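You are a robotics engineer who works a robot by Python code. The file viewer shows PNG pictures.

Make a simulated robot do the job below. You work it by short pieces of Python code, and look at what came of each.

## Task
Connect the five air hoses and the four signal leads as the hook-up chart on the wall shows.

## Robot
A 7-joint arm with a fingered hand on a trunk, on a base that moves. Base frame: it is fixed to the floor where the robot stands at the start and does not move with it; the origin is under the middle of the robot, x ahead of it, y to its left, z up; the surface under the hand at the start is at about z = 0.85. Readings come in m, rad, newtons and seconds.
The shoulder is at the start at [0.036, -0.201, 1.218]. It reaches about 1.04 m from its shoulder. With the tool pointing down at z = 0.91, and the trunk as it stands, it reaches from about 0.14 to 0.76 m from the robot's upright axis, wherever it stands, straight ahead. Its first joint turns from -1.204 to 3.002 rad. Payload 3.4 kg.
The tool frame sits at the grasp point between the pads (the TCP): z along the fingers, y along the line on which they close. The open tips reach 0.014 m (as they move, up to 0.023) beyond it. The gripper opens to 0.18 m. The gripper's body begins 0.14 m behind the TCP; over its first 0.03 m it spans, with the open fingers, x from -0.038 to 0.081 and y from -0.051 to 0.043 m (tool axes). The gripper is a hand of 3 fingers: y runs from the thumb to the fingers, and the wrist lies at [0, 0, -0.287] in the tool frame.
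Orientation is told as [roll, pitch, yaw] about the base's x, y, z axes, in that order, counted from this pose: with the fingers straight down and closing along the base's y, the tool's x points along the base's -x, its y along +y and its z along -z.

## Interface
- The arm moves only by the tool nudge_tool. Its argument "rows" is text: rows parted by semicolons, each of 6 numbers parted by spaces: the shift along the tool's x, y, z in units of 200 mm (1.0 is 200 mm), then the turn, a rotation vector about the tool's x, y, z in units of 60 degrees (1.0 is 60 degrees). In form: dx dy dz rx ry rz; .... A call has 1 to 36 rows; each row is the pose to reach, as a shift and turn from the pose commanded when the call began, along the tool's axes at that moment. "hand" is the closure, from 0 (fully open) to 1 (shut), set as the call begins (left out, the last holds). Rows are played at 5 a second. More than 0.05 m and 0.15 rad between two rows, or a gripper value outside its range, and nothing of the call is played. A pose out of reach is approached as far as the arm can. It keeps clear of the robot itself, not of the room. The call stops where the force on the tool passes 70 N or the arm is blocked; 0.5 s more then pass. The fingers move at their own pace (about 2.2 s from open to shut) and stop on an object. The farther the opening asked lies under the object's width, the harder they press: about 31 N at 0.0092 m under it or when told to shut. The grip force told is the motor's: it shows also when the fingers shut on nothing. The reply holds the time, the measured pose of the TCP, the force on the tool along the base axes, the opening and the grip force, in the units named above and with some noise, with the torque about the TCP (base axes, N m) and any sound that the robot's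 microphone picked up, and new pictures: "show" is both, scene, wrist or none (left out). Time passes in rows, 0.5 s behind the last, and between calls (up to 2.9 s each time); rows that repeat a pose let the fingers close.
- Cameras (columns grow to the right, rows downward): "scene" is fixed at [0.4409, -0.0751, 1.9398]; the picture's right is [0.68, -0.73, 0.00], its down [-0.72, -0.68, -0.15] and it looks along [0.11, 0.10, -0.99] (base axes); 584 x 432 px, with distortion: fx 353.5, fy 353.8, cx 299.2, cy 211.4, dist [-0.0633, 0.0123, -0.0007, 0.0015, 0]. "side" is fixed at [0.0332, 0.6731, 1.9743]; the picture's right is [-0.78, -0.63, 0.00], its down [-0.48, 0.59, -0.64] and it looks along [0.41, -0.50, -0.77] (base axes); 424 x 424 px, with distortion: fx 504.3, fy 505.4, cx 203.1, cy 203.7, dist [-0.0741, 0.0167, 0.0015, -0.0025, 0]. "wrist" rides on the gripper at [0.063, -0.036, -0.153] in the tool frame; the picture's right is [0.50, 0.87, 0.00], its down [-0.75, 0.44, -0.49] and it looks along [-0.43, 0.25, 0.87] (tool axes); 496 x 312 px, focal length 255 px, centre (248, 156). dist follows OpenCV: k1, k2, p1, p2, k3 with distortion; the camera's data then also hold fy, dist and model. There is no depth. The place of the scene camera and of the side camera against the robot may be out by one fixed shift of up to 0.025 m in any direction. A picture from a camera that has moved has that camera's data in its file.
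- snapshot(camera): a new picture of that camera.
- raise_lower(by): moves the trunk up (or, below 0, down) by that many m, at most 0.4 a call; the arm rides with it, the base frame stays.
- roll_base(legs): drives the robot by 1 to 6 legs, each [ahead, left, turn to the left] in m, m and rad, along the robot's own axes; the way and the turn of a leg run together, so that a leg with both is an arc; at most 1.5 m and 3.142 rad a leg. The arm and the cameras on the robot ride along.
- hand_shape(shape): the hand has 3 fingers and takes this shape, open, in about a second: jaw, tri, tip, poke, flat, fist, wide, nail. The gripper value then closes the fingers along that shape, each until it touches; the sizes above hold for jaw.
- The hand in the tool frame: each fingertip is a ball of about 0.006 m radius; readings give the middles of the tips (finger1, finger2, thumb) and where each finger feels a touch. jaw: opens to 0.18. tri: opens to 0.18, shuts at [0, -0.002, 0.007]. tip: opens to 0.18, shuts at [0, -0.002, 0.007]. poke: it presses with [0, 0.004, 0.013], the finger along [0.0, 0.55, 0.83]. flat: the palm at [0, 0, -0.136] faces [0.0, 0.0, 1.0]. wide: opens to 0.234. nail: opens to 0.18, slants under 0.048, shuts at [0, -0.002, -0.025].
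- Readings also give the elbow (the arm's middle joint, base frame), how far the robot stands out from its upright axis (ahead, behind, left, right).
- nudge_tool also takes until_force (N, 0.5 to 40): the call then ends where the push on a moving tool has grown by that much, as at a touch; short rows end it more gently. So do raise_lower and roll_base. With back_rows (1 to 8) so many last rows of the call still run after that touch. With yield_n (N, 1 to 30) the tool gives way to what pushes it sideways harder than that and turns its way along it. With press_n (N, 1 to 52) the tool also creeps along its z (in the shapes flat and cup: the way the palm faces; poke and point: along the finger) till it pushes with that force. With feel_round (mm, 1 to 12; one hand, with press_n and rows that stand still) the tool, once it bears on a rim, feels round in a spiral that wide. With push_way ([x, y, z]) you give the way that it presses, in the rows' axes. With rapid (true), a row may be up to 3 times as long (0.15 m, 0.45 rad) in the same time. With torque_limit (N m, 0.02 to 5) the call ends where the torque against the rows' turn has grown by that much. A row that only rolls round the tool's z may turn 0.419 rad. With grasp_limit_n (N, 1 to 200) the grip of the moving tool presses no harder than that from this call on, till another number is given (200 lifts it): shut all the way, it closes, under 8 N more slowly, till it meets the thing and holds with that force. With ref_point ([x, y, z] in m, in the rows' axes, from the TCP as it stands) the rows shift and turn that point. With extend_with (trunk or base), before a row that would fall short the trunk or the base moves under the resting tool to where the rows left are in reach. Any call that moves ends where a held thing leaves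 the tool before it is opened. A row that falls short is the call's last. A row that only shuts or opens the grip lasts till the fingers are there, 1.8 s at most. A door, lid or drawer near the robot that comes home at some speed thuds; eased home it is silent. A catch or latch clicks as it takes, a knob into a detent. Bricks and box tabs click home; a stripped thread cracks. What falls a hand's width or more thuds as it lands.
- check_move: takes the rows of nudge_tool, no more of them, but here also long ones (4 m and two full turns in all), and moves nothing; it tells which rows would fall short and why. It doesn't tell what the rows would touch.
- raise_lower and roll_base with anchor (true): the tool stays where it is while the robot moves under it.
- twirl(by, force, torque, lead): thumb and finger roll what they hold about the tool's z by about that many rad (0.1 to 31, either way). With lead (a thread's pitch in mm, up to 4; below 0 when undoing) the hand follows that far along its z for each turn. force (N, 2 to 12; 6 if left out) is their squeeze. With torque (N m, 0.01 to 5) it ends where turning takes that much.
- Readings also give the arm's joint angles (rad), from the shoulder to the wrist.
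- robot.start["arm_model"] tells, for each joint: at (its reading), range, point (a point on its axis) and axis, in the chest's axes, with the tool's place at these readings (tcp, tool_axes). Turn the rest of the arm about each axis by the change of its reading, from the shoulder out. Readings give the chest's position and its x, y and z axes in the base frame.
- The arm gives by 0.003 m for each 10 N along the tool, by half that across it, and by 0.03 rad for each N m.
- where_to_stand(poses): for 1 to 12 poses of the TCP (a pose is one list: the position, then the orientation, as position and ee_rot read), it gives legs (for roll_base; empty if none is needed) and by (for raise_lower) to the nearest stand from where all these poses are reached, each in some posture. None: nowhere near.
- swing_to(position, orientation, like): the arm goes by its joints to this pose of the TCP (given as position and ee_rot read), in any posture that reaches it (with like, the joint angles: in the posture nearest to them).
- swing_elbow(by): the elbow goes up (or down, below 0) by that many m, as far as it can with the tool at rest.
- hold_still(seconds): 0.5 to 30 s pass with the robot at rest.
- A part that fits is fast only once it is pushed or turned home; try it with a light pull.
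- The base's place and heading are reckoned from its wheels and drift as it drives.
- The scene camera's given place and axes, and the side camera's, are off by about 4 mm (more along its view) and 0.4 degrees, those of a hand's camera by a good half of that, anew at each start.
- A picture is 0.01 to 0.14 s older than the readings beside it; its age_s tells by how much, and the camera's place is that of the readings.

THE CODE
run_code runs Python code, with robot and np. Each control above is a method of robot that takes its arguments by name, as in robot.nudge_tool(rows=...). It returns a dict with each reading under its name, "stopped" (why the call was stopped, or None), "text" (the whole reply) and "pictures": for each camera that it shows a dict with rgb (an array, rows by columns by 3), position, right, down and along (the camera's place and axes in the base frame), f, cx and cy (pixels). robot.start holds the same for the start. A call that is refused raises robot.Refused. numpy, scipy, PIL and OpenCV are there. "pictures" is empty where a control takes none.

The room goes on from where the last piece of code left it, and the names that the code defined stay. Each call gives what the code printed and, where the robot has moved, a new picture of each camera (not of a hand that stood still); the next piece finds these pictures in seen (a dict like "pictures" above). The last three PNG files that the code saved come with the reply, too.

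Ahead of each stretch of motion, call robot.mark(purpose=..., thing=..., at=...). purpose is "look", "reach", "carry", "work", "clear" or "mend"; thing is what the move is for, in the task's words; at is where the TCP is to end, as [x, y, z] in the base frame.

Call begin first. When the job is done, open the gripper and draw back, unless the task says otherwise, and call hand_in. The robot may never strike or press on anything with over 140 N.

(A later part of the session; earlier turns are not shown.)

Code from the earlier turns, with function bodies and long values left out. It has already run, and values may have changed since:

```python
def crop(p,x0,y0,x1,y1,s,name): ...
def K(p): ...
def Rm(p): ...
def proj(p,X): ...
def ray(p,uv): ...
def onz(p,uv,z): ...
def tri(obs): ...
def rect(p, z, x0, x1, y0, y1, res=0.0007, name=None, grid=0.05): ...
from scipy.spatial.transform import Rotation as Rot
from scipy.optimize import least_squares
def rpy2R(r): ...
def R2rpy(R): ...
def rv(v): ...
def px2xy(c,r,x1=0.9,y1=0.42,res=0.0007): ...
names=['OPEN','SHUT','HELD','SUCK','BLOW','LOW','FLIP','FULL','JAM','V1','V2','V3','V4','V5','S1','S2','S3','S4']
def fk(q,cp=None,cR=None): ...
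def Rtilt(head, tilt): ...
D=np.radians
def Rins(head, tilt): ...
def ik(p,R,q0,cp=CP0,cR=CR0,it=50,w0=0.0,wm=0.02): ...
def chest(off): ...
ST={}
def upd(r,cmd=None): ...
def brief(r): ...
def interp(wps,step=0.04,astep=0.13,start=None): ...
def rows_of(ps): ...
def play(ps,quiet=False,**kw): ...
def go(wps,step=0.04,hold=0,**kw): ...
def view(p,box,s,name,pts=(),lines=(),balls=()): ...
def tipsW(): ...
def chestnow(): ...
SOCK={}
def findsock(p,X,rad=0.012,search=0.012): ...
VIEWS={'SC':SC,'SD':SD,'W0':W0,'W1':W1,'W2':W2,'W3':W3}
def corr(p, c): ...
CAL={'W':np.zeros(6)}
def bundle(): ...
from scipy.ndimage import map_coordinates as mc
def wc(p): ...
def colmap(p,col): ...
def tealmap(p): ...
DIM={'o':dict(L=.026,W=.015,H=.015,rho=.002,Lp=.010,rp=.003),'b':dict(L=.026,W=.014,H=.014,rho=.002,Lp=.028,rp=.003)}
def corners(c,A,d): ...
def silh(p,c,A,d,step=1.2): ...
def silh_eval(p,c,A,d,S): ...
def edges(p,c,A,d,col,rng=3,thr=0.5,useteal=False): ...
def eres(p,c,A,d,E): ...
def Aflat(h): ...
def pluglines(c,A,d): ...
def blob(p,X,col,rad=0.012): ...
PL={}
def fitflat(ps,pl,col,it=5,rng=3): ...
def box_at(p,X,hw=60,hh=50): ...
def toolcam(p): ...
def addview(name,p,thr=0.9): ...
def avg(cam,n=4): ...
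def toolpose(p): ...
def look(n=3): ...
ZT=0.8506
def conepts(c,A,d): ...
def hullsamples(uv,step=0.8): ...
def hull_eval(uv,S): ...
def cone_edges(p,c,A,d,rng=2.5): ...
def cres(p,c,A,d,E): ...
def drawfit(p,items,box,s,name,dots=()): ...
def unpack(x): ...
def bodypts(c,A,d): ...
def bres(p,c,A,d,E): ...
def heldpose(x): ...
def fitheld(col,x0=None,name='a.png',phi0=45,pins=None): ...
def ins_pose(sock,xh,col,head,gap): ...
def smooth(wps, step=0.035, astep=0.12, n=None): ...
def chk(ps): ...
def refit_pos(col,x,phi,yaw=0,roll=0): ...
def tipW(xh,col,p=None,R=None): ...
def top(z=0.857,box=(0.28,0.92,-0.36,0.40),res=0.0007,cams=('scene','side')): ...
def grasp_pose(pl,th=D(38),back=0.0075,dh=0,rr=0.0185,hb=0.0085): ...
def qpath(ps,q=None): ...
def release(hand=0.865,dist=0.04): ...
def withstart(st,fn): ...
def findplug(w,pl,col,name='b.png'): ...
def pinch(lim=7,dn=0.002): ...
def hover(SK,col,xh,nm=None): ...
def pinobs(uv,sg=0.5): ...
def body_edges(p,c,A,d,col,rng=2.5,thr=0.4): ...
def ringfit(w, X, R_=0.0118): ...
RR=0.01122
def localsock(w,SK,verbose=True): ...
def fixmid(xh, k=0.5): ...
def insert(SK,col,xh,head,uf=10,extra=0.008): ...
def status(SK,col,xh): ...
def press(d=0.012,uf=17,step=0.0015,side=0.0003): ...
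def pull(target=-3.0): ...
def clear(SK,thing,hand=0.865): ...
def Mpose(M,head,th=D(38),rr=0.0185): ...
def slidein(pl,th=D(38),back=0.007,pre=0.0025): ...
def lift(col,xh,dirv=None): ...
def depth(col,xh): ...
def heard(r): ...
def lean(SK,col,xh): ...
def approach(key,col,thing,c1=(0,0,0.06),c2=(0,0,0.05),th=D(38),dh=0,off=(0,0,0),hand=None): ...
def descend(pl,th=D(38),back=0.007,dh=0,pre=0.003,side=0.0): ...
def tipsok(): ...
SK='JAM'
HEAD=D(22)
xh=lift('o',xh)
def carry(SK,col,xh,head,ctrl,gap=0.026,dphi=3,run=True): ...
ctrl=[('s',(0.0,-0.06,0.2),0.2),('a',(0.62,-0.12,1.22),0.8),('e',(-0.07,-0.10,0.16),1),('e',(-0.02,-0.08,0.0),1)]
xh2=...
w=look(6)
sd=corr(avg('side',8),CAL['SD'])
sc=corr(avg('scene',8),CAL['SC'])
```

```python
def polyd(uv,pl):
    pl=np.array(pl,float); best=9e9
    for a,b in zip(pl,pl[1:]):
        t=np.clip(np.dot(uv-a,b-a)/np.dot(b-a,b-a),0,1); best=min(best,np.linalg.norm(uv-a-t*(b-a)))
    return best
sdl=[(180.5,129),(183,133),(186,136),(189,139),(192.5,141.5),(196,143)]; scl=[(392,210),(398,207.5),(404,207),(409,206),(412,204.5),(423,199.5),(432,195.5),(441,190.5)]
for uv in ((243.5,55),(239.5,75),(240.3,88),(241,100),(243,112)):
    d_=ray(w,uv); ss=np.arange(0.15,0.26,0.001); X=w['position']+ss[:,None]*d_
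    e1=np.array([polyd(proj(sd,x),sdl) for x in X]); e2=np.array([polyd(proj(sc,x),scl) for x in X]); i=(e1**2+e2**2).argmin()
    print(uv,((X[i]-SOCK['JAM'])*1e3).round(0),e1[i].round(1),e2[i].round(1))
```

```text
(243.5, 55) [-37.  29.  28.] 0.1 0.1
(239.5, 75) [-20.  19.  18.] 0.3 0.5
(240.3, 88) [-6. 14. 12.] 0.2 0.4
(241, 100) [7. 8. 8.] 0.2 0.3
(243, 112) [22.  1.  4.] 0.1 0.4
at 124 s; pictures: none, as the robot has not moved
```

```python
def insert(SK,col,xh,head,uf=8,extra=0.008,bias=0.0005):
    w=wc(ST['W']); S=localsock(w,SK)-bias*np.array([np.cos(head),np.sin(head),0]); ST['S']=S; Lp=DIM[col]['Lp']; print('tip-S at hover',((tipW(xh,col)-S)*1e3).round(1))
    robot.mark(purpose='work',thing=('orange signal lead' if col=='o' else 'blue air hose')+': push plug into '+SK,at=ins_pose(S,xh,col,head,-Lp)[0].tolist())
    return go([ins_pose(S,xh,col,head,0.007)+(0.012,),ins_pose(S,xh,col,head,-Lp-extra)+(0.003,)],until_force=uf)
def localsock(w,SK,verbose=True):
    offs=[];wt=[]
    for n in names:
        if np.linalg.norm(SOCK[n]-SOCK[SK])>0.1: continue
        uv=proj(w,SOCK[n])
        if not(5<uv[0]<490 and 5<uv[1]<306): continue
        o=ringfit(w,SOCK[n])
        if o is None or abs(o[0][2]/RR-1)>0.025 or o[1]<30 or np.linalg.norm(o[0][:2]-SOCK[n][:2])>0.004: continue
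        Y=np.r_[o[0][:2],SOCK[n][2]]; k=1+0.5*(RR/o[0][2]-1)*min(1,o[1]/70)**3; Y=w['position']+(Y-w['position'])*k
        offs.append(Y-SOCK[n]); wt.append(o[1]**3*(2 if n==SK else 1))
        if verbose: print('  ring',n,((Y-SOCK[n])*1e3).round(1),round(o[0][2]*1e3,2),o[1])
    return SOCK[SK]+(np.average(offs,0,wt) if offs else 0)
def seat(SK,col,xh,d=0.012,uf=15):
    x3,e=lean(SK,col,xh); dep=DIM[col]['Lp']+0.026-e[2]; print('depth',round(dep*1e3,1))
    if heard(ST['r']) or dep<0.0035: return x3,e
    p0,Rr=ST['cp'].copy(),ST['cR'].copy(); d_=-np.r_[e[:2],0]*0.9; d_*=min(1,0.005/np.linalg.norm(d_))
    rem=max(0,DIM[col]['Lp']-dep)
    r=go([(p0+d_+[0,0,-0.002],Rr,0.002),(p0+d_+[0,0,-rem-0.008],Rr,0.002)],until_force=uf)
    return lean(SK,col,x3)
xh=fixmid(xh2); r=insert(SK,'o',xh,HEAD); x3,e=seat(SK,'o',xh)
```

```text
ring FLIP [-0.4  0.   0.5] 11.36 56
  ring FULL [ 0.8  0.6 -0.6] 11.04 53
  ring JAM [ 1.   0.5 -0.9] 11.09 68
tip-S at hover [-3.1 -3.8 27. ]
t 127.5 stop stopped in row 11: the force on the tool changed by as much as was asked; the commanded pose now lies on the row's line, as far along as the tool got p [0.8067, -0.2377, 0.916] rpy [0.613, 0.0, -1.184] F [-0.1, -0.7, 2.0] T [0.02, -0.02, 0.01] w 0.0116 gf 19.3
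   tips [[0.0098, 0.0056, 0.0062], [-0.0097, 0.0058, 0.0065], [-0.0002, -0.0042, 0.0057]] q [1.061, 1.255, -1.504, 1.396, 1.447, -0.515, 0.047]
   > touch: [[0.0069, 0.0062, 0.0059], [-0.0074, 0.0064, 0.0057], [0.0001, -0.001, 0.0069]]
   > joints allow a turn about the tool's z of: [2.967, -2.967]
   > stopped in row 11: the force on the tool changed by as much as was asked; the commanded pose now lies on the row's line, as far along as the tool got
  ring FLIP [-0.   0.6 -0.1] 11.21 72
held: phi 55.9 yaw -0.4 roll -0.2 sd [1.7 0.6 0.8] tips in plug frame mm [[-7.1, -9.7, 2.8], [-7.1, 9.8, 2.5], [-2.1, 0.3, 11.2]] n 24 46 rms 0.37
rear-S [-0.8 -0.3 30.9] axis [ 0.014  0.013 -1.   ] tip-S [-0.3  0.2 -5.1]
depth 5.1
t 129.5 stop None p [0.8054, -0.2386, 0.9115] rpy [0.623, -0.002, -1.188] F [-2.6, -2.4, 11.3] T [0.03, -0.07, -0.03] w 0.0133 gf 19.6
   tips [[0.0106, 0.0035, 0.0059], [-0.0094, 0.0038, 0.0056], [0.0006, 0.0011, 0.0004]] q [1.044, 1.246, -1.501, 1.382, 1.447, -0.494, 0.044]
   > touch: [[0.0072, 0.0038, 0.0062], [-0.0067, 0.0039, 0.0064], [-0.0003, 0.0021, 0.0053]]
   > joints allow a turn about the tool's z of: [2.967, -2.967]
  ring FLIP [-0.1  0.6 -0.9] 11.06 72
held: phi 52.7 yaw 0.1 roll -0.1 sd [0.9 0.5 0.8] tips in plug frame mm [[-1.0, -10.0, 5.0], [-1.4, 10.0, 5.0], [-3.9, -0.0, 10.3]] n 38 48 rms 0.28
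rear-S [ 0.2  0.9 30. ] axis [-0.024 -0.017 -1.   ] tip-S [-0.6  0.3 -5.9]
at 129 s; pictures: scene, wrist, side, a.png
```

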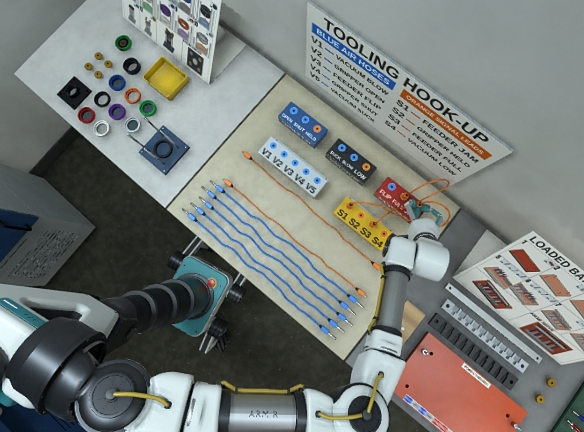

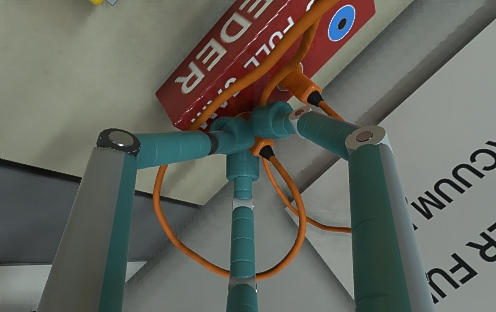

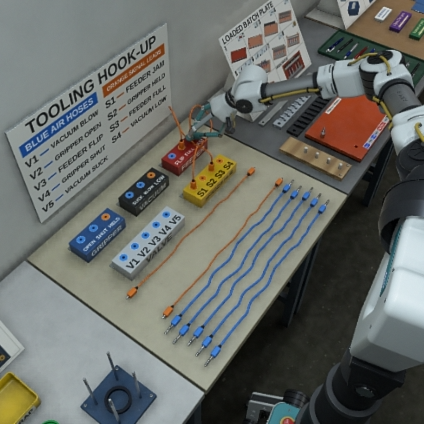

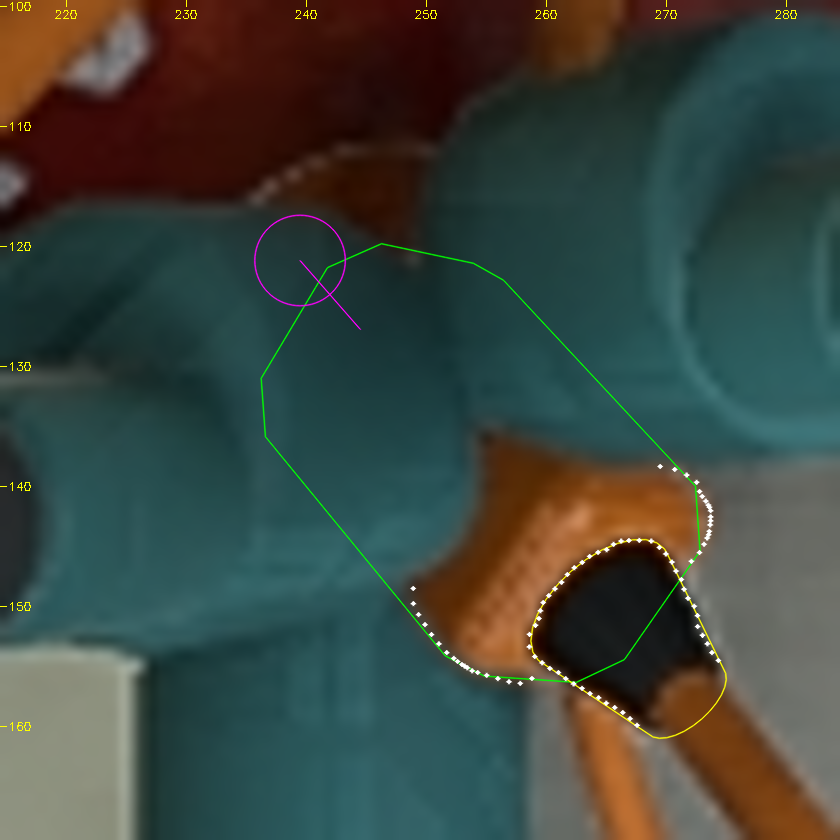

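```python
robot.mark(purpose='mend',thing='orange signal lead 2 in FEEDER JAM: grip anew to press it home',at=(ST['p']+[0.002,0.001,0.005]).tolist())
p0,Rr=ST['cp'].copy(),ST['cR'].copy()
r=go([(p0+[0.0005,0.0005,0.0062],Rr,0.004)],grasp_limit_n=12); w=look()
S2=localsock(w,SK); hd=np.array([np.cos(HEAD),np.sin(HEAD),0])
tp,tR=ins_pose(S2+hd*0.001,xh,'o',HEAD,-0.0075); print(((tp-ST['p'])*1e3).round(1))
r=go([(ST['cp'],ST['cR']),(tp,tR,0.004)],hand=0.875); w=look()
view(w,(180,80,320,200),8,'a.png',balls=[(t,0.006) for t in tipsW()],pts=[S2])
```

```text
t 130.5 stop None p [0.8078, -0.2373, 0.9093] rpy [0.616, 0.0, -1.186] F [-1.4, -0.3, 4.9] T [0.01, -0.01, 0.03] w 0.0115 gf 12.2
   tips [[0.0101, 0.0024, 0.0065], [-0.0105, 0.0028, 0.0065], [-0.0004, -0.0013, 0.0027]] q [1.049, 1.246, -1.497, 1.384, 1.447, -0.508, 0.042]
   > touch: [[0.0071, 0.0028, 0.0062], [-0.0076, 0.0028, 0.006], [-0.0002, 0.0022, 0.0059]]
   > joints allow a turn about the tool's z of: [2.967, -2.967]
  ring FLIP [-0.2 -0.3 -0.2] 11.18 72
[1.  0.5 4.2]
t 132.7 stop None p [0.8073, -0.2351, 0.9136] rpy [0.606, -0.003, -1.184] F [1.0, -0.6, 0.9] T [-0.01, -0.02, 0.01] w 0.0218 gf 0.1
   tips [[0.0148, 0.0088, 0.0074], [-0.0144, 0.0089, 0.0073], [-0.0003, -0.0174, 0.0085]] q [1.056, 1.248, -1.496, 1.391, 1.438, -0.527, 0.051]
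   > touch: [-, -, [0.0019, -0.0189, 0.0146]]
   > joints allow a turn about the tool's z of: [2.967, -2.967]
at 133 s; pictures: scene, wrist, side, a.png
```

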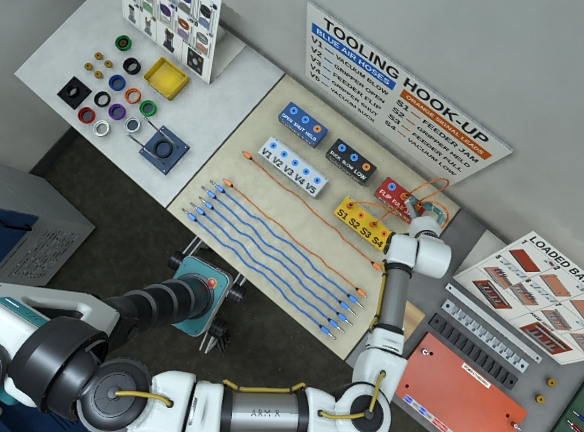

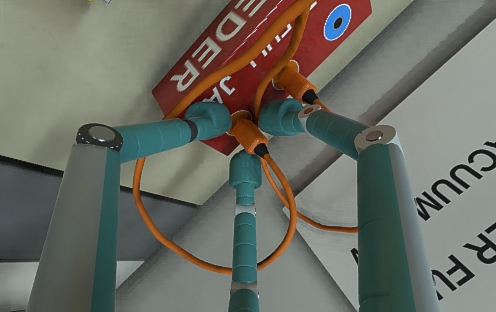

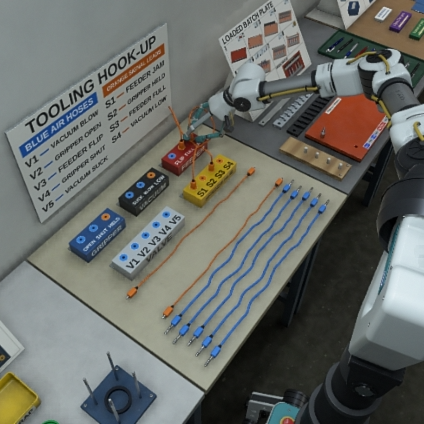

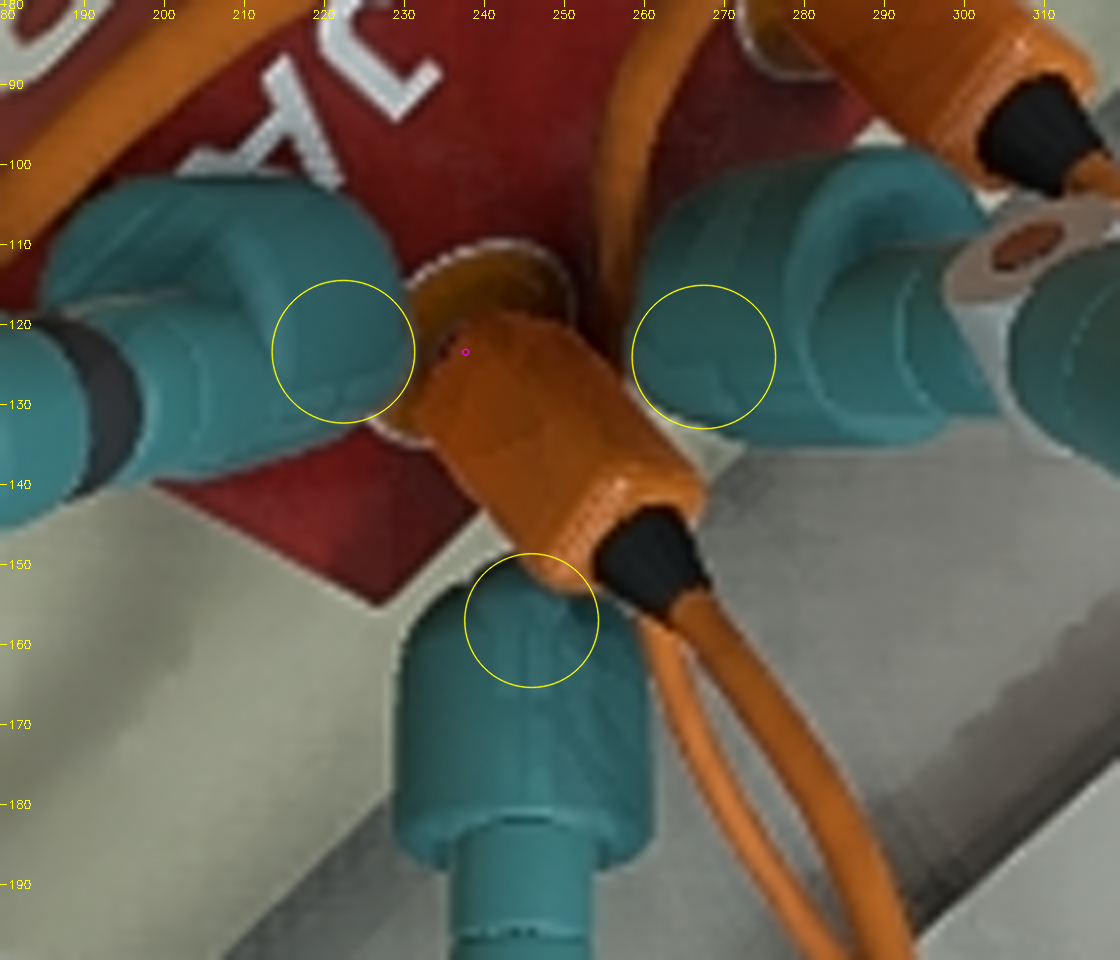

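```python
p0,Rr=ST['cp'].copy(),ST['cR'].copy()
r=play([(p0+[0,0,0.0015],Rr)]*3,hand=1.0,grasp_limit_n=7); x3,e=lean(SK,'o',xh)
robot.mark(purpose='work',thing='orange signal lead: push plug into JAM',at=(ST['p']-[0,0,0.005]).tolist())
def home(SK,col,x3,e,uf=24,lim=30,over=0.011):
    dep=DIM[col]['Lp']+0.026-e[2]; p0,Rr=ST['cp'].copy(),ST['cR'].copy(); d_=-np.r_[e[:2],0]*0.8; d_*=min(1,0.005/np.linalg.norm(d_))
    rem=max(0,DIM[col]['Lp']-dep)
    r=go([(p0+d_+[0,0,-0.002],Rr,0.002),(p0+d_+[0,0,-rem-over],Rr,0.0025)],until_force=uf,grasp_limit_n=lim)
    return lean(SK,col,x3)
x3,e=home(SK,'o',x3,e)
```

```text
t 134.0 stop None p [0.8081, -0.2359, 0.9149] rpy [0.603, -0.002, -1.186] F [-1.0, 0.6, -1.2] T [0.0, -0.01, 0.0] w 0.0069 gf 5.2
   tips [[0.0113, 0.0045, 0.0078], [-0.0112, 0.0047, 0.008], [-0.0004, -0.0057, 0.0068]] q [1.059, 1.246, -1.494, 1.388, 1.442, -0.534, 0.047]
   > mean force: [-0.85, -0.26, -0.11]
   > touch: [[0.0074, 0.0042, 0.008], [-0.0069, 0.0055, 0.0075], [0.0004, -0.0027, 0.0086]]
   > joints allow a turn about the tool's z of: [2.967, -2.967]
  ring FLIP [-0.6  1.   0.2] 11.26 72
  ring FULL [-0.5  0.9 -0. ] 11.2 32
held: phi 53.6 yaw -0.5 roll -0.4 sd [1.2 0.7 0.9] tips in plug frame mm [[-5.3, -11.2, 1.7], [-5.5, 11.3, 1.5], [-0.2, 0.4, 10.5]] n 40 41 rms 0.54
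rear-S [ 0.4  0.2 29.5] axis [-0.033 -0.002 -0.999] tip-S [-0.8  0.2 -6.5]
t 136.1 stop None p [0.8067, -0.2377, 0.9074] rpy [0.612, -0.003, -1.186] F [-6.4, -1.5, 10.9] T [-0.01, -0.02, 0.0] w 0.0082 gf 24.3
   tips [[0.0097, 0.0045, 0.0074], [-0.01, 0.0041, 0.0069], [-0.0009, -0.0006, 0.0033]] q [1.04, 1.236, -1.492, 1.368, 1.452, -0.51, 0.033]
   > touch: [[0.0075, 0.0039, 0.0067], [-0.007, 0.0042, 0.0072], [-0.0001, 0.0013, 0.008]]
   > joints allow a turn about the tool's z of: [2.967, -2.967]
   > heard: snap
  ring FLIP [0.4 0.3 0.1] 11.24 72
held: phi 51.9 yaw -0.1 roll 0.2 sd [0.8 0.5 0.8] tips in plug frame mm [[-0.3, -9.9, 4.8], [-0.5, 9.8, 5.4], [-0.4, 0.8, 11.3]] n 42 47 rms 0.23
rear-S [ 0.7  0.6 27.1] axis [-0.048 -0.022 -0.999] tip-S [-1.1 -0.2 -8.9]
at 136 s; pictures: scene, wrist, side, a.png
```

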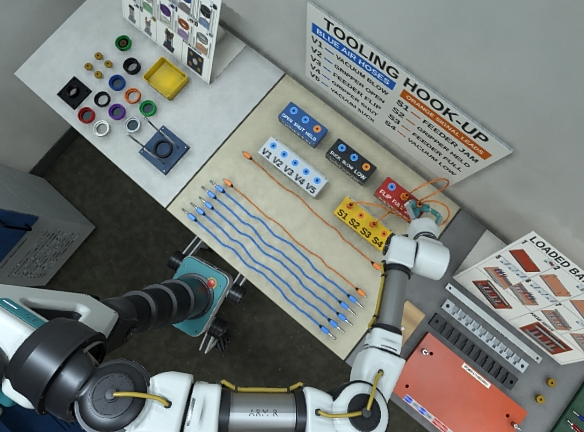

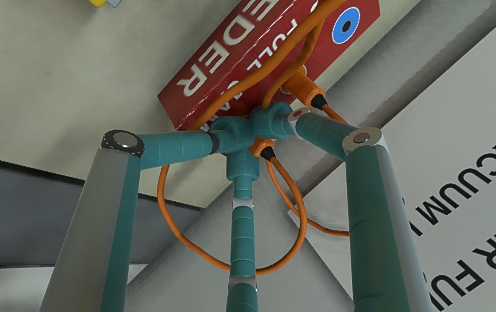

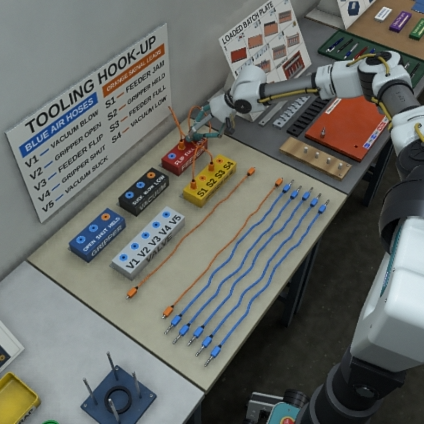

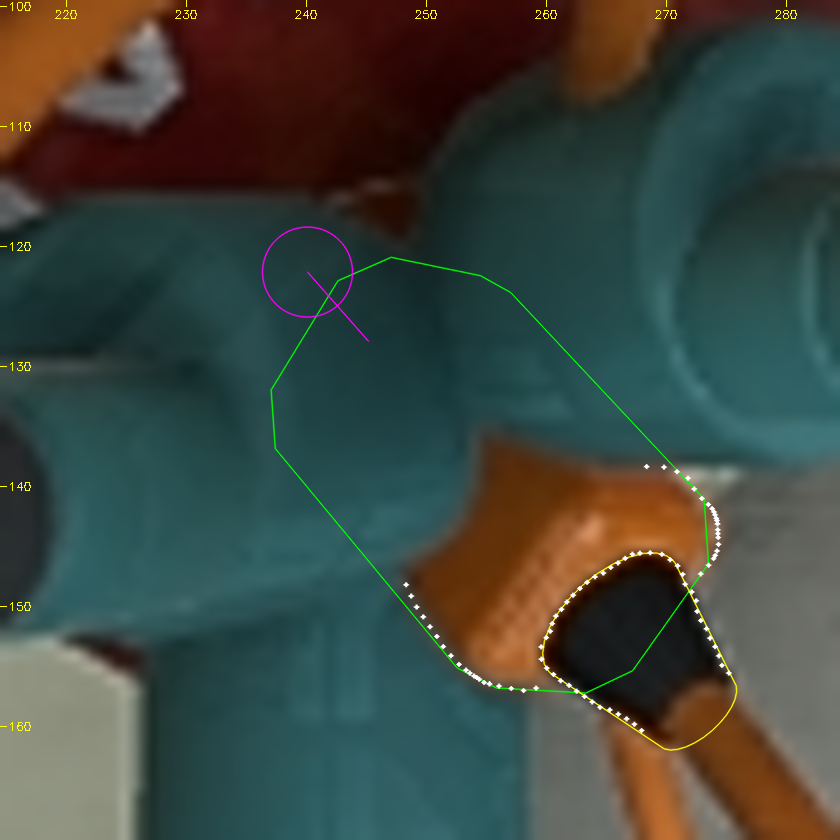

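```python
p0,Rr=ST['cp'].copy(),ST['cR'].copy()
r=go([(p0+[0.001,0.0005,0.0105],Rr,0.004)],hold=1,grasp_limit_n=16); x3,e=lean(SK,'o',x3)
def standfit(SK,col,head,name='a.png'):
    w=look(4); S=localsock(w,SK,False); d=DIM[col]; x=np.array([0.0,head,0,0])
    def pose(x):
        a=np.array([0,0,-1.]); up=-np.array([np.cos(x[1]),np.sin(x[1]),0]); A=rv([x[2],x[3],0])@np.stack([a,np.cross(up,a),up],1)
        return S-A[:,0]*(x[0]+d['L']/2),A
    for it in range(4):
        c,A=pose(x); E=(body_edges(w,c,A,d,col,rng=2),cone_edges(w,c,A,d,rng=3))
        x=least_squares(lambda y:np.r_[0.5*bres(w,*pose(y),d,E[0]),cres(w,*pose(y),d,E[1]),(y[1]-head)/0.2,y[2:]/0.01],x,x_scale=[.001,.05,.02,.02],loss='soft_l1',f_scale=0.4).x
    print(SK,'gap mm',round(x[0]*1e3,1),np.degrees(x[1:]).round(1)); c,A=pose(x); drawfit(w,[(c,A,d)],box_at(w,c,50,40),10,name); return x
clear(SK,'orange signal lead 2'); standfit('FULL','o',D(20),'b.png'); standfit(SK,'o',HEAD,'c.png')
```

```text
t 137.6 stop None p [0.806, -0.2379, 0.9089] rpy [0.601, -0.001, -1.187] F [-4.4, -2.2, -0.6] T [-0.04, 0.02, 0.0] w 0.0076 gf 16.0
   tips [[0.0093, 0.003, 0.0073], [-0.0108, 0.0025, 0.0069], [-0.0004, -0.0011, 0.0045]] q [1.047, 1.241, -1.491, 1.382, 1.436, -0.529, 0.051]
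   > touch: [[0.0077, 0.0033, 0.0069], [-0.0067, 0.0022, 0.0065], [-0.0002, 0.0003, 0.008]]
   > joints allow a turn about the tool's z of: [2.967, -2.967]
  ring FLIP [ 0.6  0.9 -0.3] 11.16 72
held: phi 52.3 yaw 0.0 roll 0.0 sd [0.9 0.5 0.8] tips in plug frame mm [[-2.0, -10.0, 6.7], [-2.0, 10.1, 7.3], [-1.7, -0.3, 11.6]] n 40 46 rms 0.27
rear-S [ 2.1  1.  26.5] axis [-0.051 -0.025 -0.998] tip-S [ 0.3  0.1 -9.5]
release None [-0.3, 0.4, -0.1] 0.023 []
FULL gap mm 0.1 [19.6  1.5  0.2]
JAM gap mm 1.9 [18.8 -1.4  0.2]
at 141 s; pictures: scene, wrist, side, a.png, b.png, c.png
```

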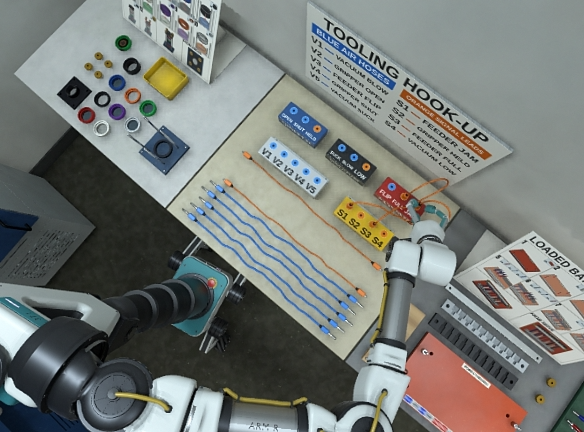

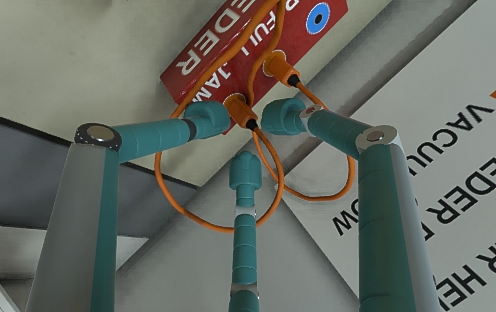

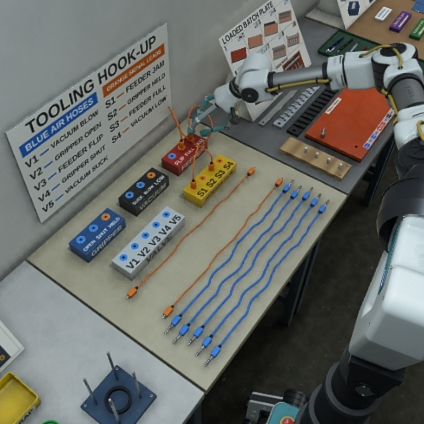

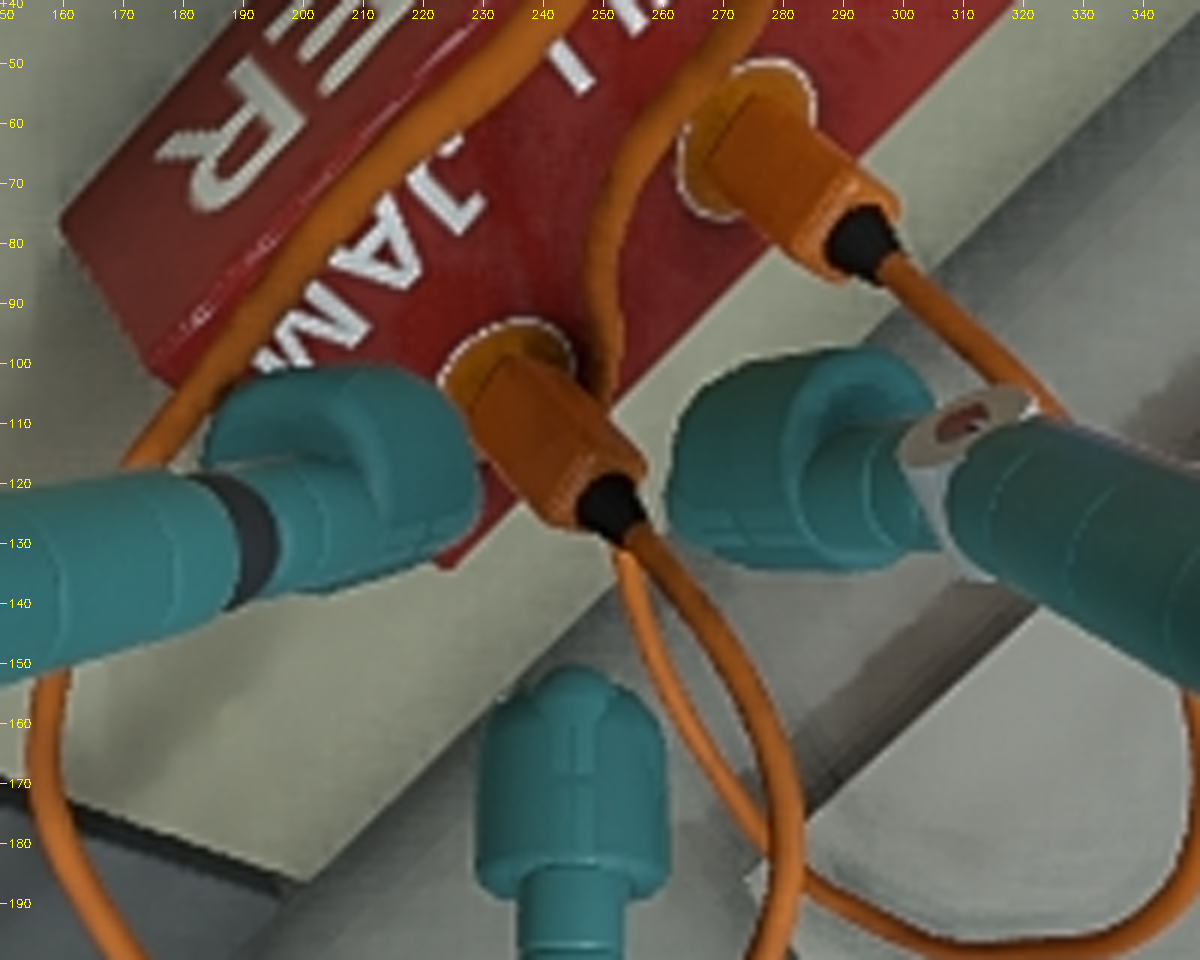

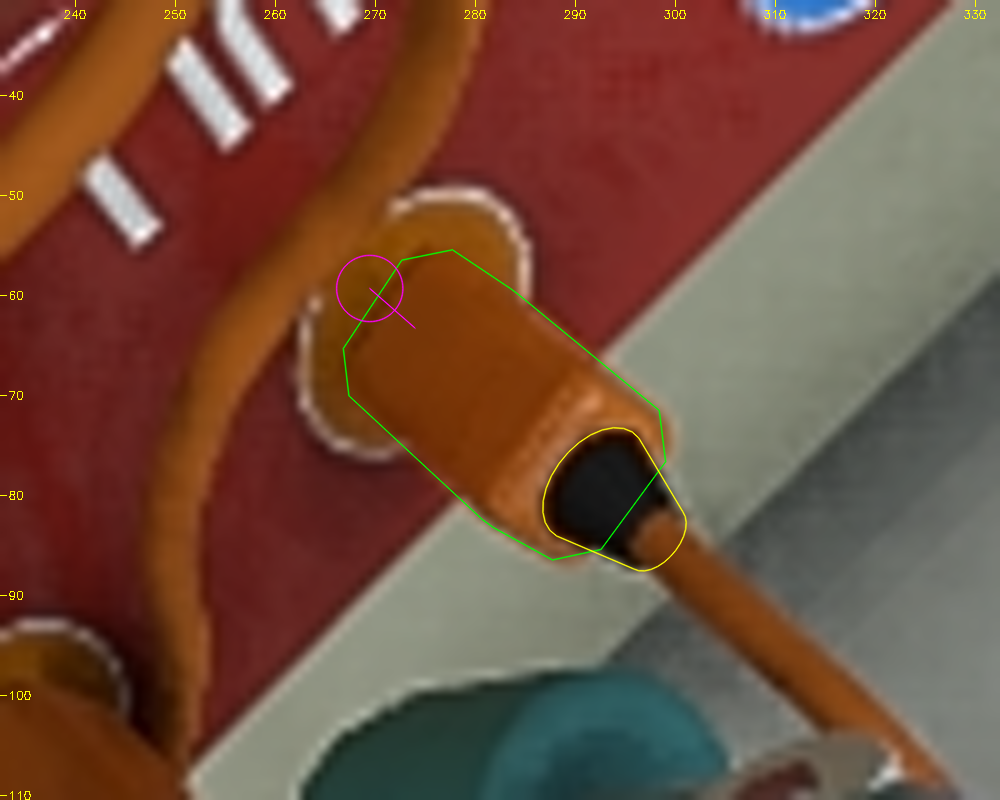

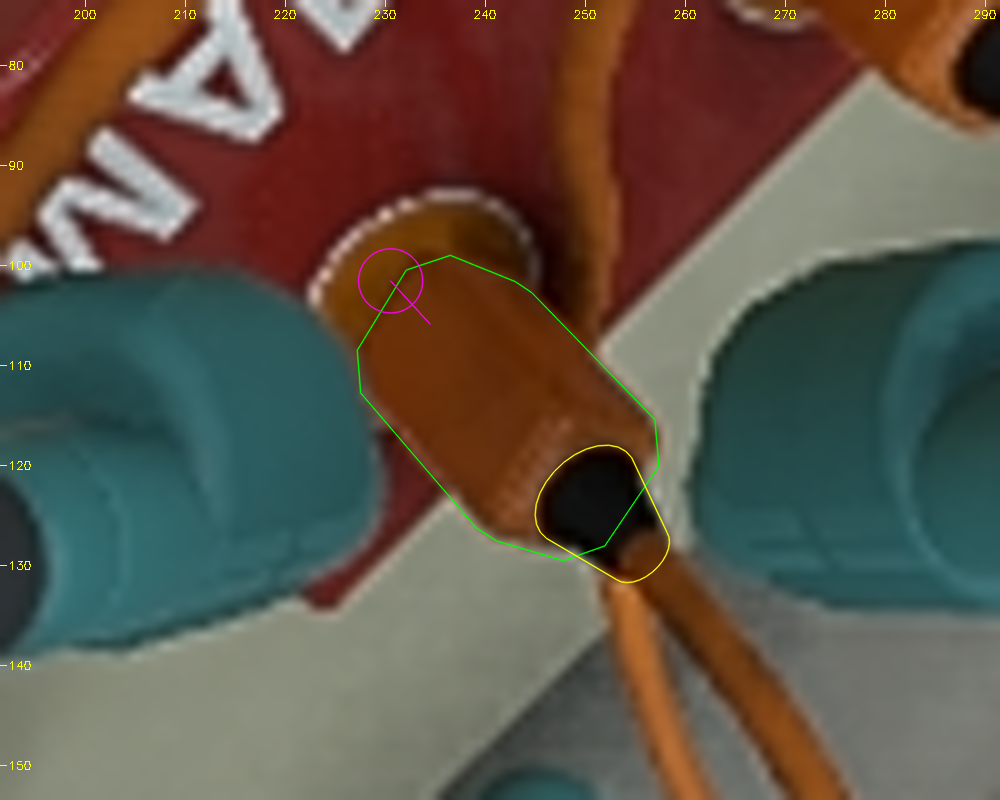

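```python
def ringfix(w,X):
    im=w['rgb'].min(2).astype(float); an=np.linspace(0,2*np.pi,120,endpoint=False); rs=np.arange(RR-0.0035,RR+0.0035,0.0001)
    U=np.stack([np.cos(an),np.sin(an),0*an],1); uv=proj(w,X+U[:,None]*rs[None,:,None]); v=mc(im,[uv[...,1],uv[...,0]],order=3,mode='nearest')
    k=v.argmax(1); ok=(k>8)&(k<len(rs)-8)&(v.max(1)-np.maximum(v[:,:8].mean(1),v[:,-8:].mean(1))>20); pts=uv[np.arange(120),k][ok]
    if ok.sum()<20: return None
    Y=np.array([onz(w,u,X[2]) for u in pts]); s=least_squares(lambda c:np.r_[np.hypot(Y[:,0]-c[0],Y[:,1]-c[1])-RR,(c-X[:2])*0.05],X[:2],loss='cauchy',f_scale=0.0003,x_scale=0.001)
    return np.r_[s.x,X[2]],int((np.abs(s.fun)<0.0004).sum())
def standfit(SK,col,head,name='a.png',w=None):
    w=look(6) if w is None else w; S=localsock(w,SK,False); o=ringfix(w,S)
    if o: print('  own ring shift',((o[0]-S)*1e3).round(1),o[1]); S=o[0] if o[1]>25 else S
    d=DIM[col]; x=np.array([0.0,head,0,0])
    def pose(x):
        a=np.array([0,0,-1.]); up=-np.array([np.cos(x[1]),np.sin(x[1]),0]); A=rv([x[2],x[3],0])@np.stack([a,np.cross(up,a),up],1)
        return S-A[:,0]*(x[0]+d['L']/2),A
    for it in range(4):
        c,A=pose(x); E=(body_edges(w,c,A,d,col,rng=2),cone_edges(w,c,A,d,rng=3))
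        x=least_squares(lambda y:np.r_[0.3*bres(w,*pose(y),d,E[0]),cres(w,*pose(y),d,E[1]),(y[1]-head)/0.2,y[2:]/0.005],x,x_scale=[.001,.05,.02,.02],loss='soft_l1',f_scale=0.4).x
    print(SK,'gap mm',round(x[0]*1e3,1),np.degrees(x[1:]).round(1)); c,A=pose(x)
    if name: drawfit(w,[(c,A,d)],box_at(w,c,50,40),10,name)
    return x
standfit('FULL','o',D(20),None); standfit(SK,'o',HEAD,None)
for v,n,h in (('W19','S3',15),('W20','FULL',20)): standfit(n,'o',D(h),None,wc(VIEWS[v]))
w=look(8); q=dict(w,rgb=(255*np.clip(w['rgb']/160.,0,1)**0.8).astype(np.uint8)); view(q,(215,42,305,135),12,'a.png')
```

```text
own ring shift [0.1 0.1 0. ] 78
FULL gap mm 0.1 [19.7  1.6  0. ]
  own ring shift [0.1 0.1 0. ] 57
JAM gap mm 2.0 [19.4 -1.1  0. ]
  own ring shift [-0.   0.1  0. ] 86
S3 gap mm -0.4 [13.1  1.5 -0.3]
  own ring shift [0.2 0.1 0. ] 92
FULL gap mm 0.1 [19.1  1.8  0. ]
at 141 s; pictures: a.png
```

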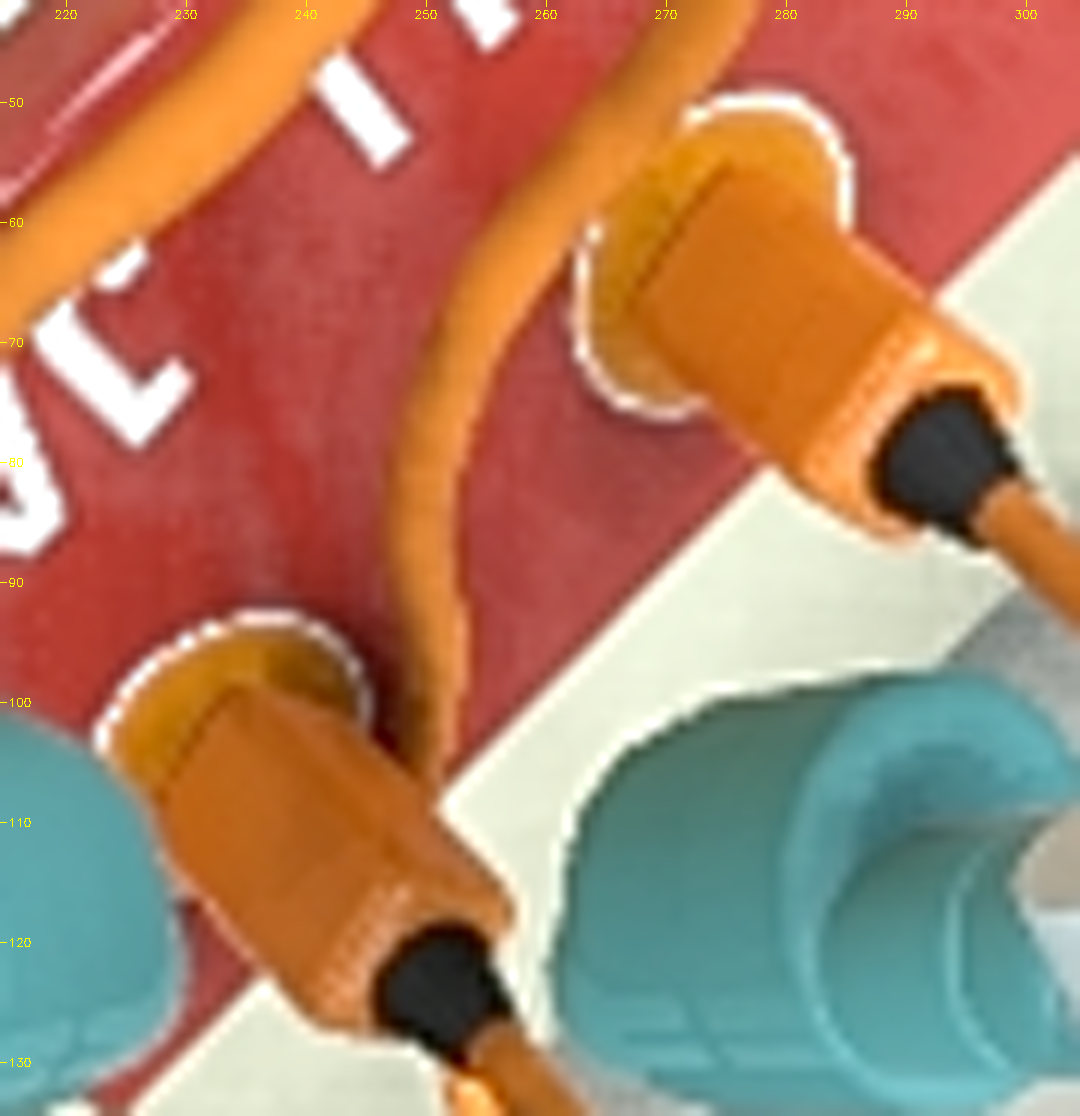

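```python
w=look(); S2=localsock(w,SK,False); tp,tR=ins_pose(S2+hd*0.0012,xh,'o',HEAD,-0.0058)
robot.mark(purpose='mend',thing='orange signal lead 2 in FEEDER JAM: press the last 2 mm',at=(tp-[0,0,0.002]).tolist())
r=go([(tp-tR[:,2]*0.008+[0,0,0.002],tR,0.012),(tp,tR,0.005)])
look(); r=play([(ST['cp'],ST['cR'])]*2,hand=1.0,grasp_limit_n=20); x3,e=lean(SK,'o',xh)
p0,Rr=ST['cp'].copy(),ST['cR'].copy()
r=go([(p0+[0,0,-0.009],Rr,0.002)],until_force=12); x3,e=lean(SK,'o',x3)
```

```text
t 142.1 stop None p [0.8069, -0.2383, 0.9164] rpy [0.609, 0.002, -1.188] F [-0.8, 0.0, -0.8] T [-0.01, 0.02, -0.01] w 0.0231 gf 0.0
   tips [[0.0165, 0.0096, 0.0083], [-0.0164, 0.0099, 0.0073], [-0.0004, -0.0188, 0.0077]] q [1.035, 1.255, -1.463, 1.396, 1.438, -0.536, 0.047]
   > joints allow a turn about the tool's z of: [2.967, -2.967]
t 144.1 stop None p [0.8069, -0.2381, 0.9176] rpy [0.608, 0.003, -1.189] F [-2.1, -1.4, -0.3] T [-0.01, 0.03, 0.01] w 0.006 gf 13.6
   tips [[0.011, 0.0053, 0.007], [-0.0099, 0.0048, 0.0066], [0.0002, -0.0021, 0.0045]] q [1.035, 1.255, -1.463, 1.398, 1.436, -0.538, 0.051]
   > mean force: [-0.66, -0.28, 0.17]
   > touch: [[0.0079, 0.0058, 0.0068], [-0.0058, 0.0051, 0.0061], [-0.0001, 0.0003, 0.0082]]
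   > joints allow a turn about the tool's z of: [2.967, -2.967]
  ring FLIP [-0.1  0.8 -0.2] 11.18 70
  ring FULL [-0.3  0.9 -0.1] 11.09 30
held: phi 56.6 yaw -0.2 roll -0.0 sd [2.4 0.6 0.9] tips in plug frame mm [[-11.4, -10.5, 4.4], [-11.5, 10.4, 5.1], [-9.4, 0.3, 12.0]] n 8 44 rms 0.42
rear-S [ 1.5  0.3 26.4] axis [ 0.022  0.015 -1.   ] tip-S [ 2.3  0.8 -9.6]
t 145.3 stop None p [0.8062, -0.2392, 0.9156] rpy [0.613, 0.003, -1.189] F [-6.2, -1.0, 9.2] T [0.03, 0.03, 0.0] w 0.006 gf 20.3
   tips [[0.0111, 0.0062, 0.007], [-0.0093, 0.0048, 0.007], [0.0003, -0.0001, 0.0041]] q [1.028, 1.248, -1.461, 1.384, 1.443, -0.525, 0.042]
   > touch: [[0.0081, 0.0062, 0.0072], [-0.0061, 0.0056, 0.0075], [0.0, 0.0009, 0.0087]]
   > joints allow a turn about the tool's z of: [2.967, -2.967]
  ring FLIP [ 0.  -0.8 -0.3] 11.17 72
held: phi 56.9 yaw -0.4 roll -0.0 sd [2.  0.7 0.9] tips in plug frame mm [[-9.5, -10.2, 4.2], [-8.9, 10.2, 5.4], [-8.6, 0.6, 11.1]] n 8 44 rms 0.58
rear-S [ 1.9  0.5 26.8] axis [ 0.033  0.021 -0.999] tip-S [ 3.1  1.2 -9.2]
at 145 s; pictures: scene, wrist, side, a.png
```

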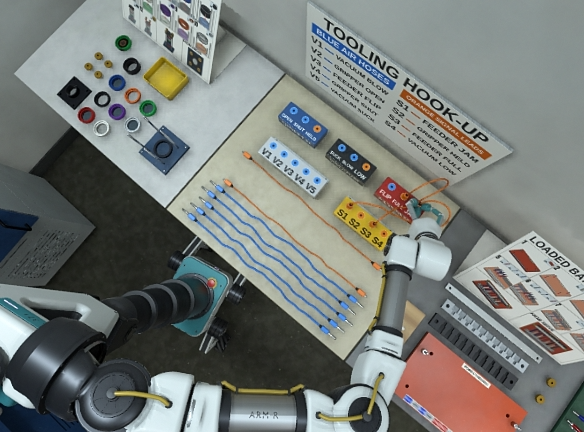

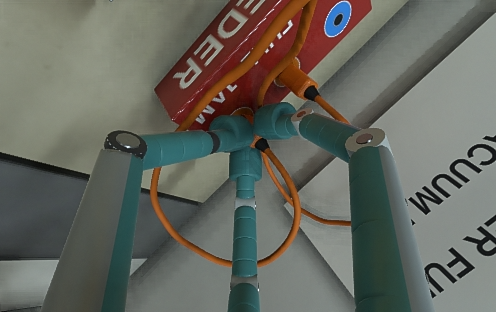

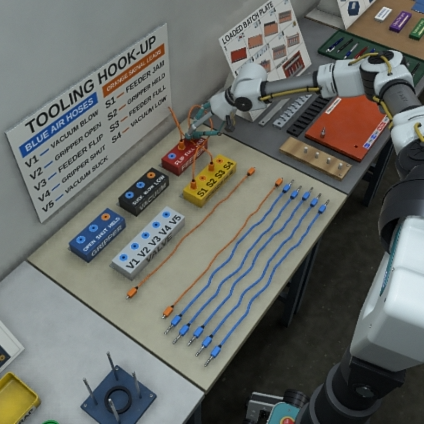

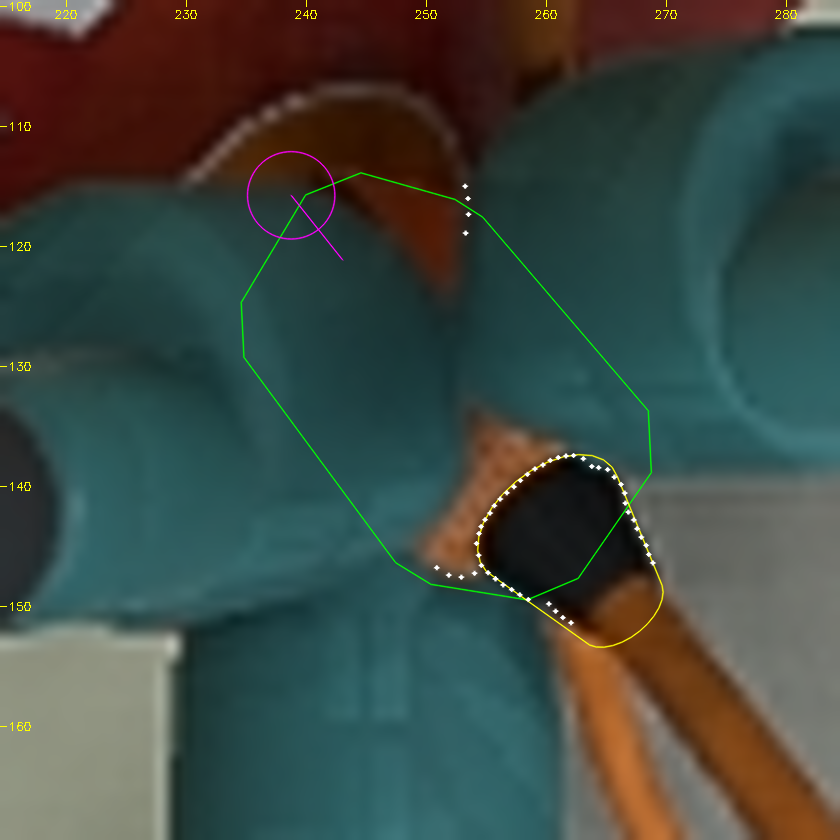

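```python
p0,Rr=ST['cp'].copy(),ST['cR'].copy()
r=go([(p0+[-0.0045,-0.001,-0.001],Rr,0.0015)],until_force=14); x3,e=lean(SK,'o',x3)
```

```text
t 146.6 stop None p [0.8039, -0.2389, 0.9141] rpy [0.619, 0.003, -1.19] F [-1.2, -0.6, 8.1] T [0.02, -0.03, 0.0] w 0.0061 gf 20.2
   tips [[0.0116, 0.0072, 0.007], [-0.0102, 0.0065, 0.0066], [0.0007, 0.0012, 0.004]] q [1.019, 1.255, -1.461, 1.395, 1.435, -0.513, 0.049]
   > touch: [[0.0076, 0.0065, 0.0081], [-0.0061, 0.0074, 0.007], [0.0002, 0.0033, 0.0074]]
   > joints allow a turn about the tool's z of: [2.967, -2.967]
  ring FLIP [1.1 0.9 0. ] 11.22 72
held: phi 57.7 yaw -1.4 roll -0.1 sd [3.4 1.3 0.9] tips in plug frame mm [[-9.4, -10.9, 4.2], [-9.9, 10.9, 5.0], [-9.0, 0.0, 10.9]] n 9 45 rms 0.68
rear-S [ 0.5  0.1 26.7] axis [ 0.043  0.043 -0.998] tip-S [ 2.1  1.6 -9.3]
at 147 s; pictures: scene, wrist, side, a.png
```

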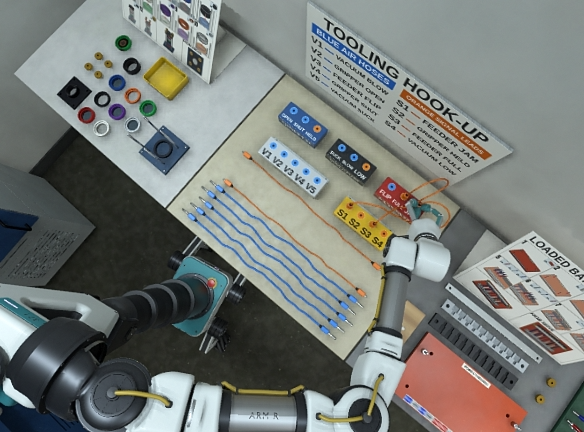

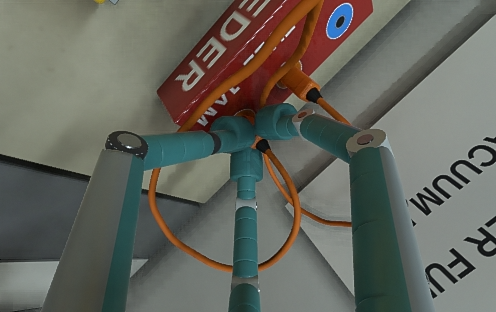

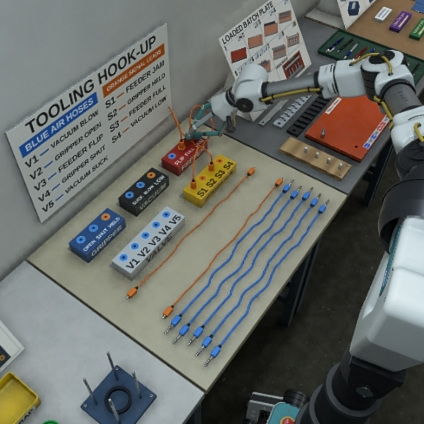

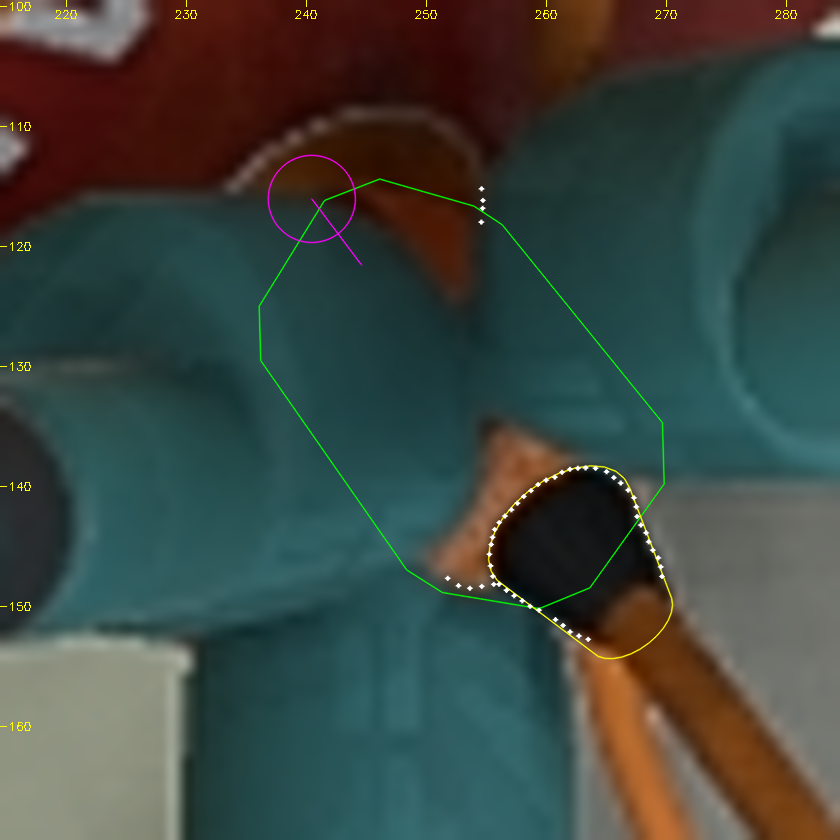

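```python
def release(dist=0.04):
    p0,Rr=ST['cp'].copy(),ST['cR'].copy(); b=-Rr[:,2]*0.8+np.array([0,0,0.3]); b/=np.linalg.norm(b); un=np.array([0,0,max(0,ST['r']['force'][2])*0.0005])
    return [(p0+un+b*s,Rr) for s in (0,0.002,0.007,0.018,dist)]
def unload(target=0.0):
    p0,Rr=ST['cp'].copy(),ST['cR'].copy(); F=ST['r']['force'][2]; up=(F-target)*0.0007
    r=go([(p0+[0,0,up],Rr,0.005)],quiet=True); print('unload',r['force'],heard(r)); look()
unload(); clear(SK,'orange signal lead 2'); standfit(SK,'o',HEAD,'c.png'); top()
```

```text
unload [-1.1, -2.2, 2.3] []
release None [-1.2, 0.6, -0.7] 0.0267 []
  own ring shift [-0.1 -0.2  0. ] 75
JAM gap mm 0.2 [22.  -0.1  0. ]
at 149 s; pictures: scene, wrist, side, c.png, t1.png, t2.png
```

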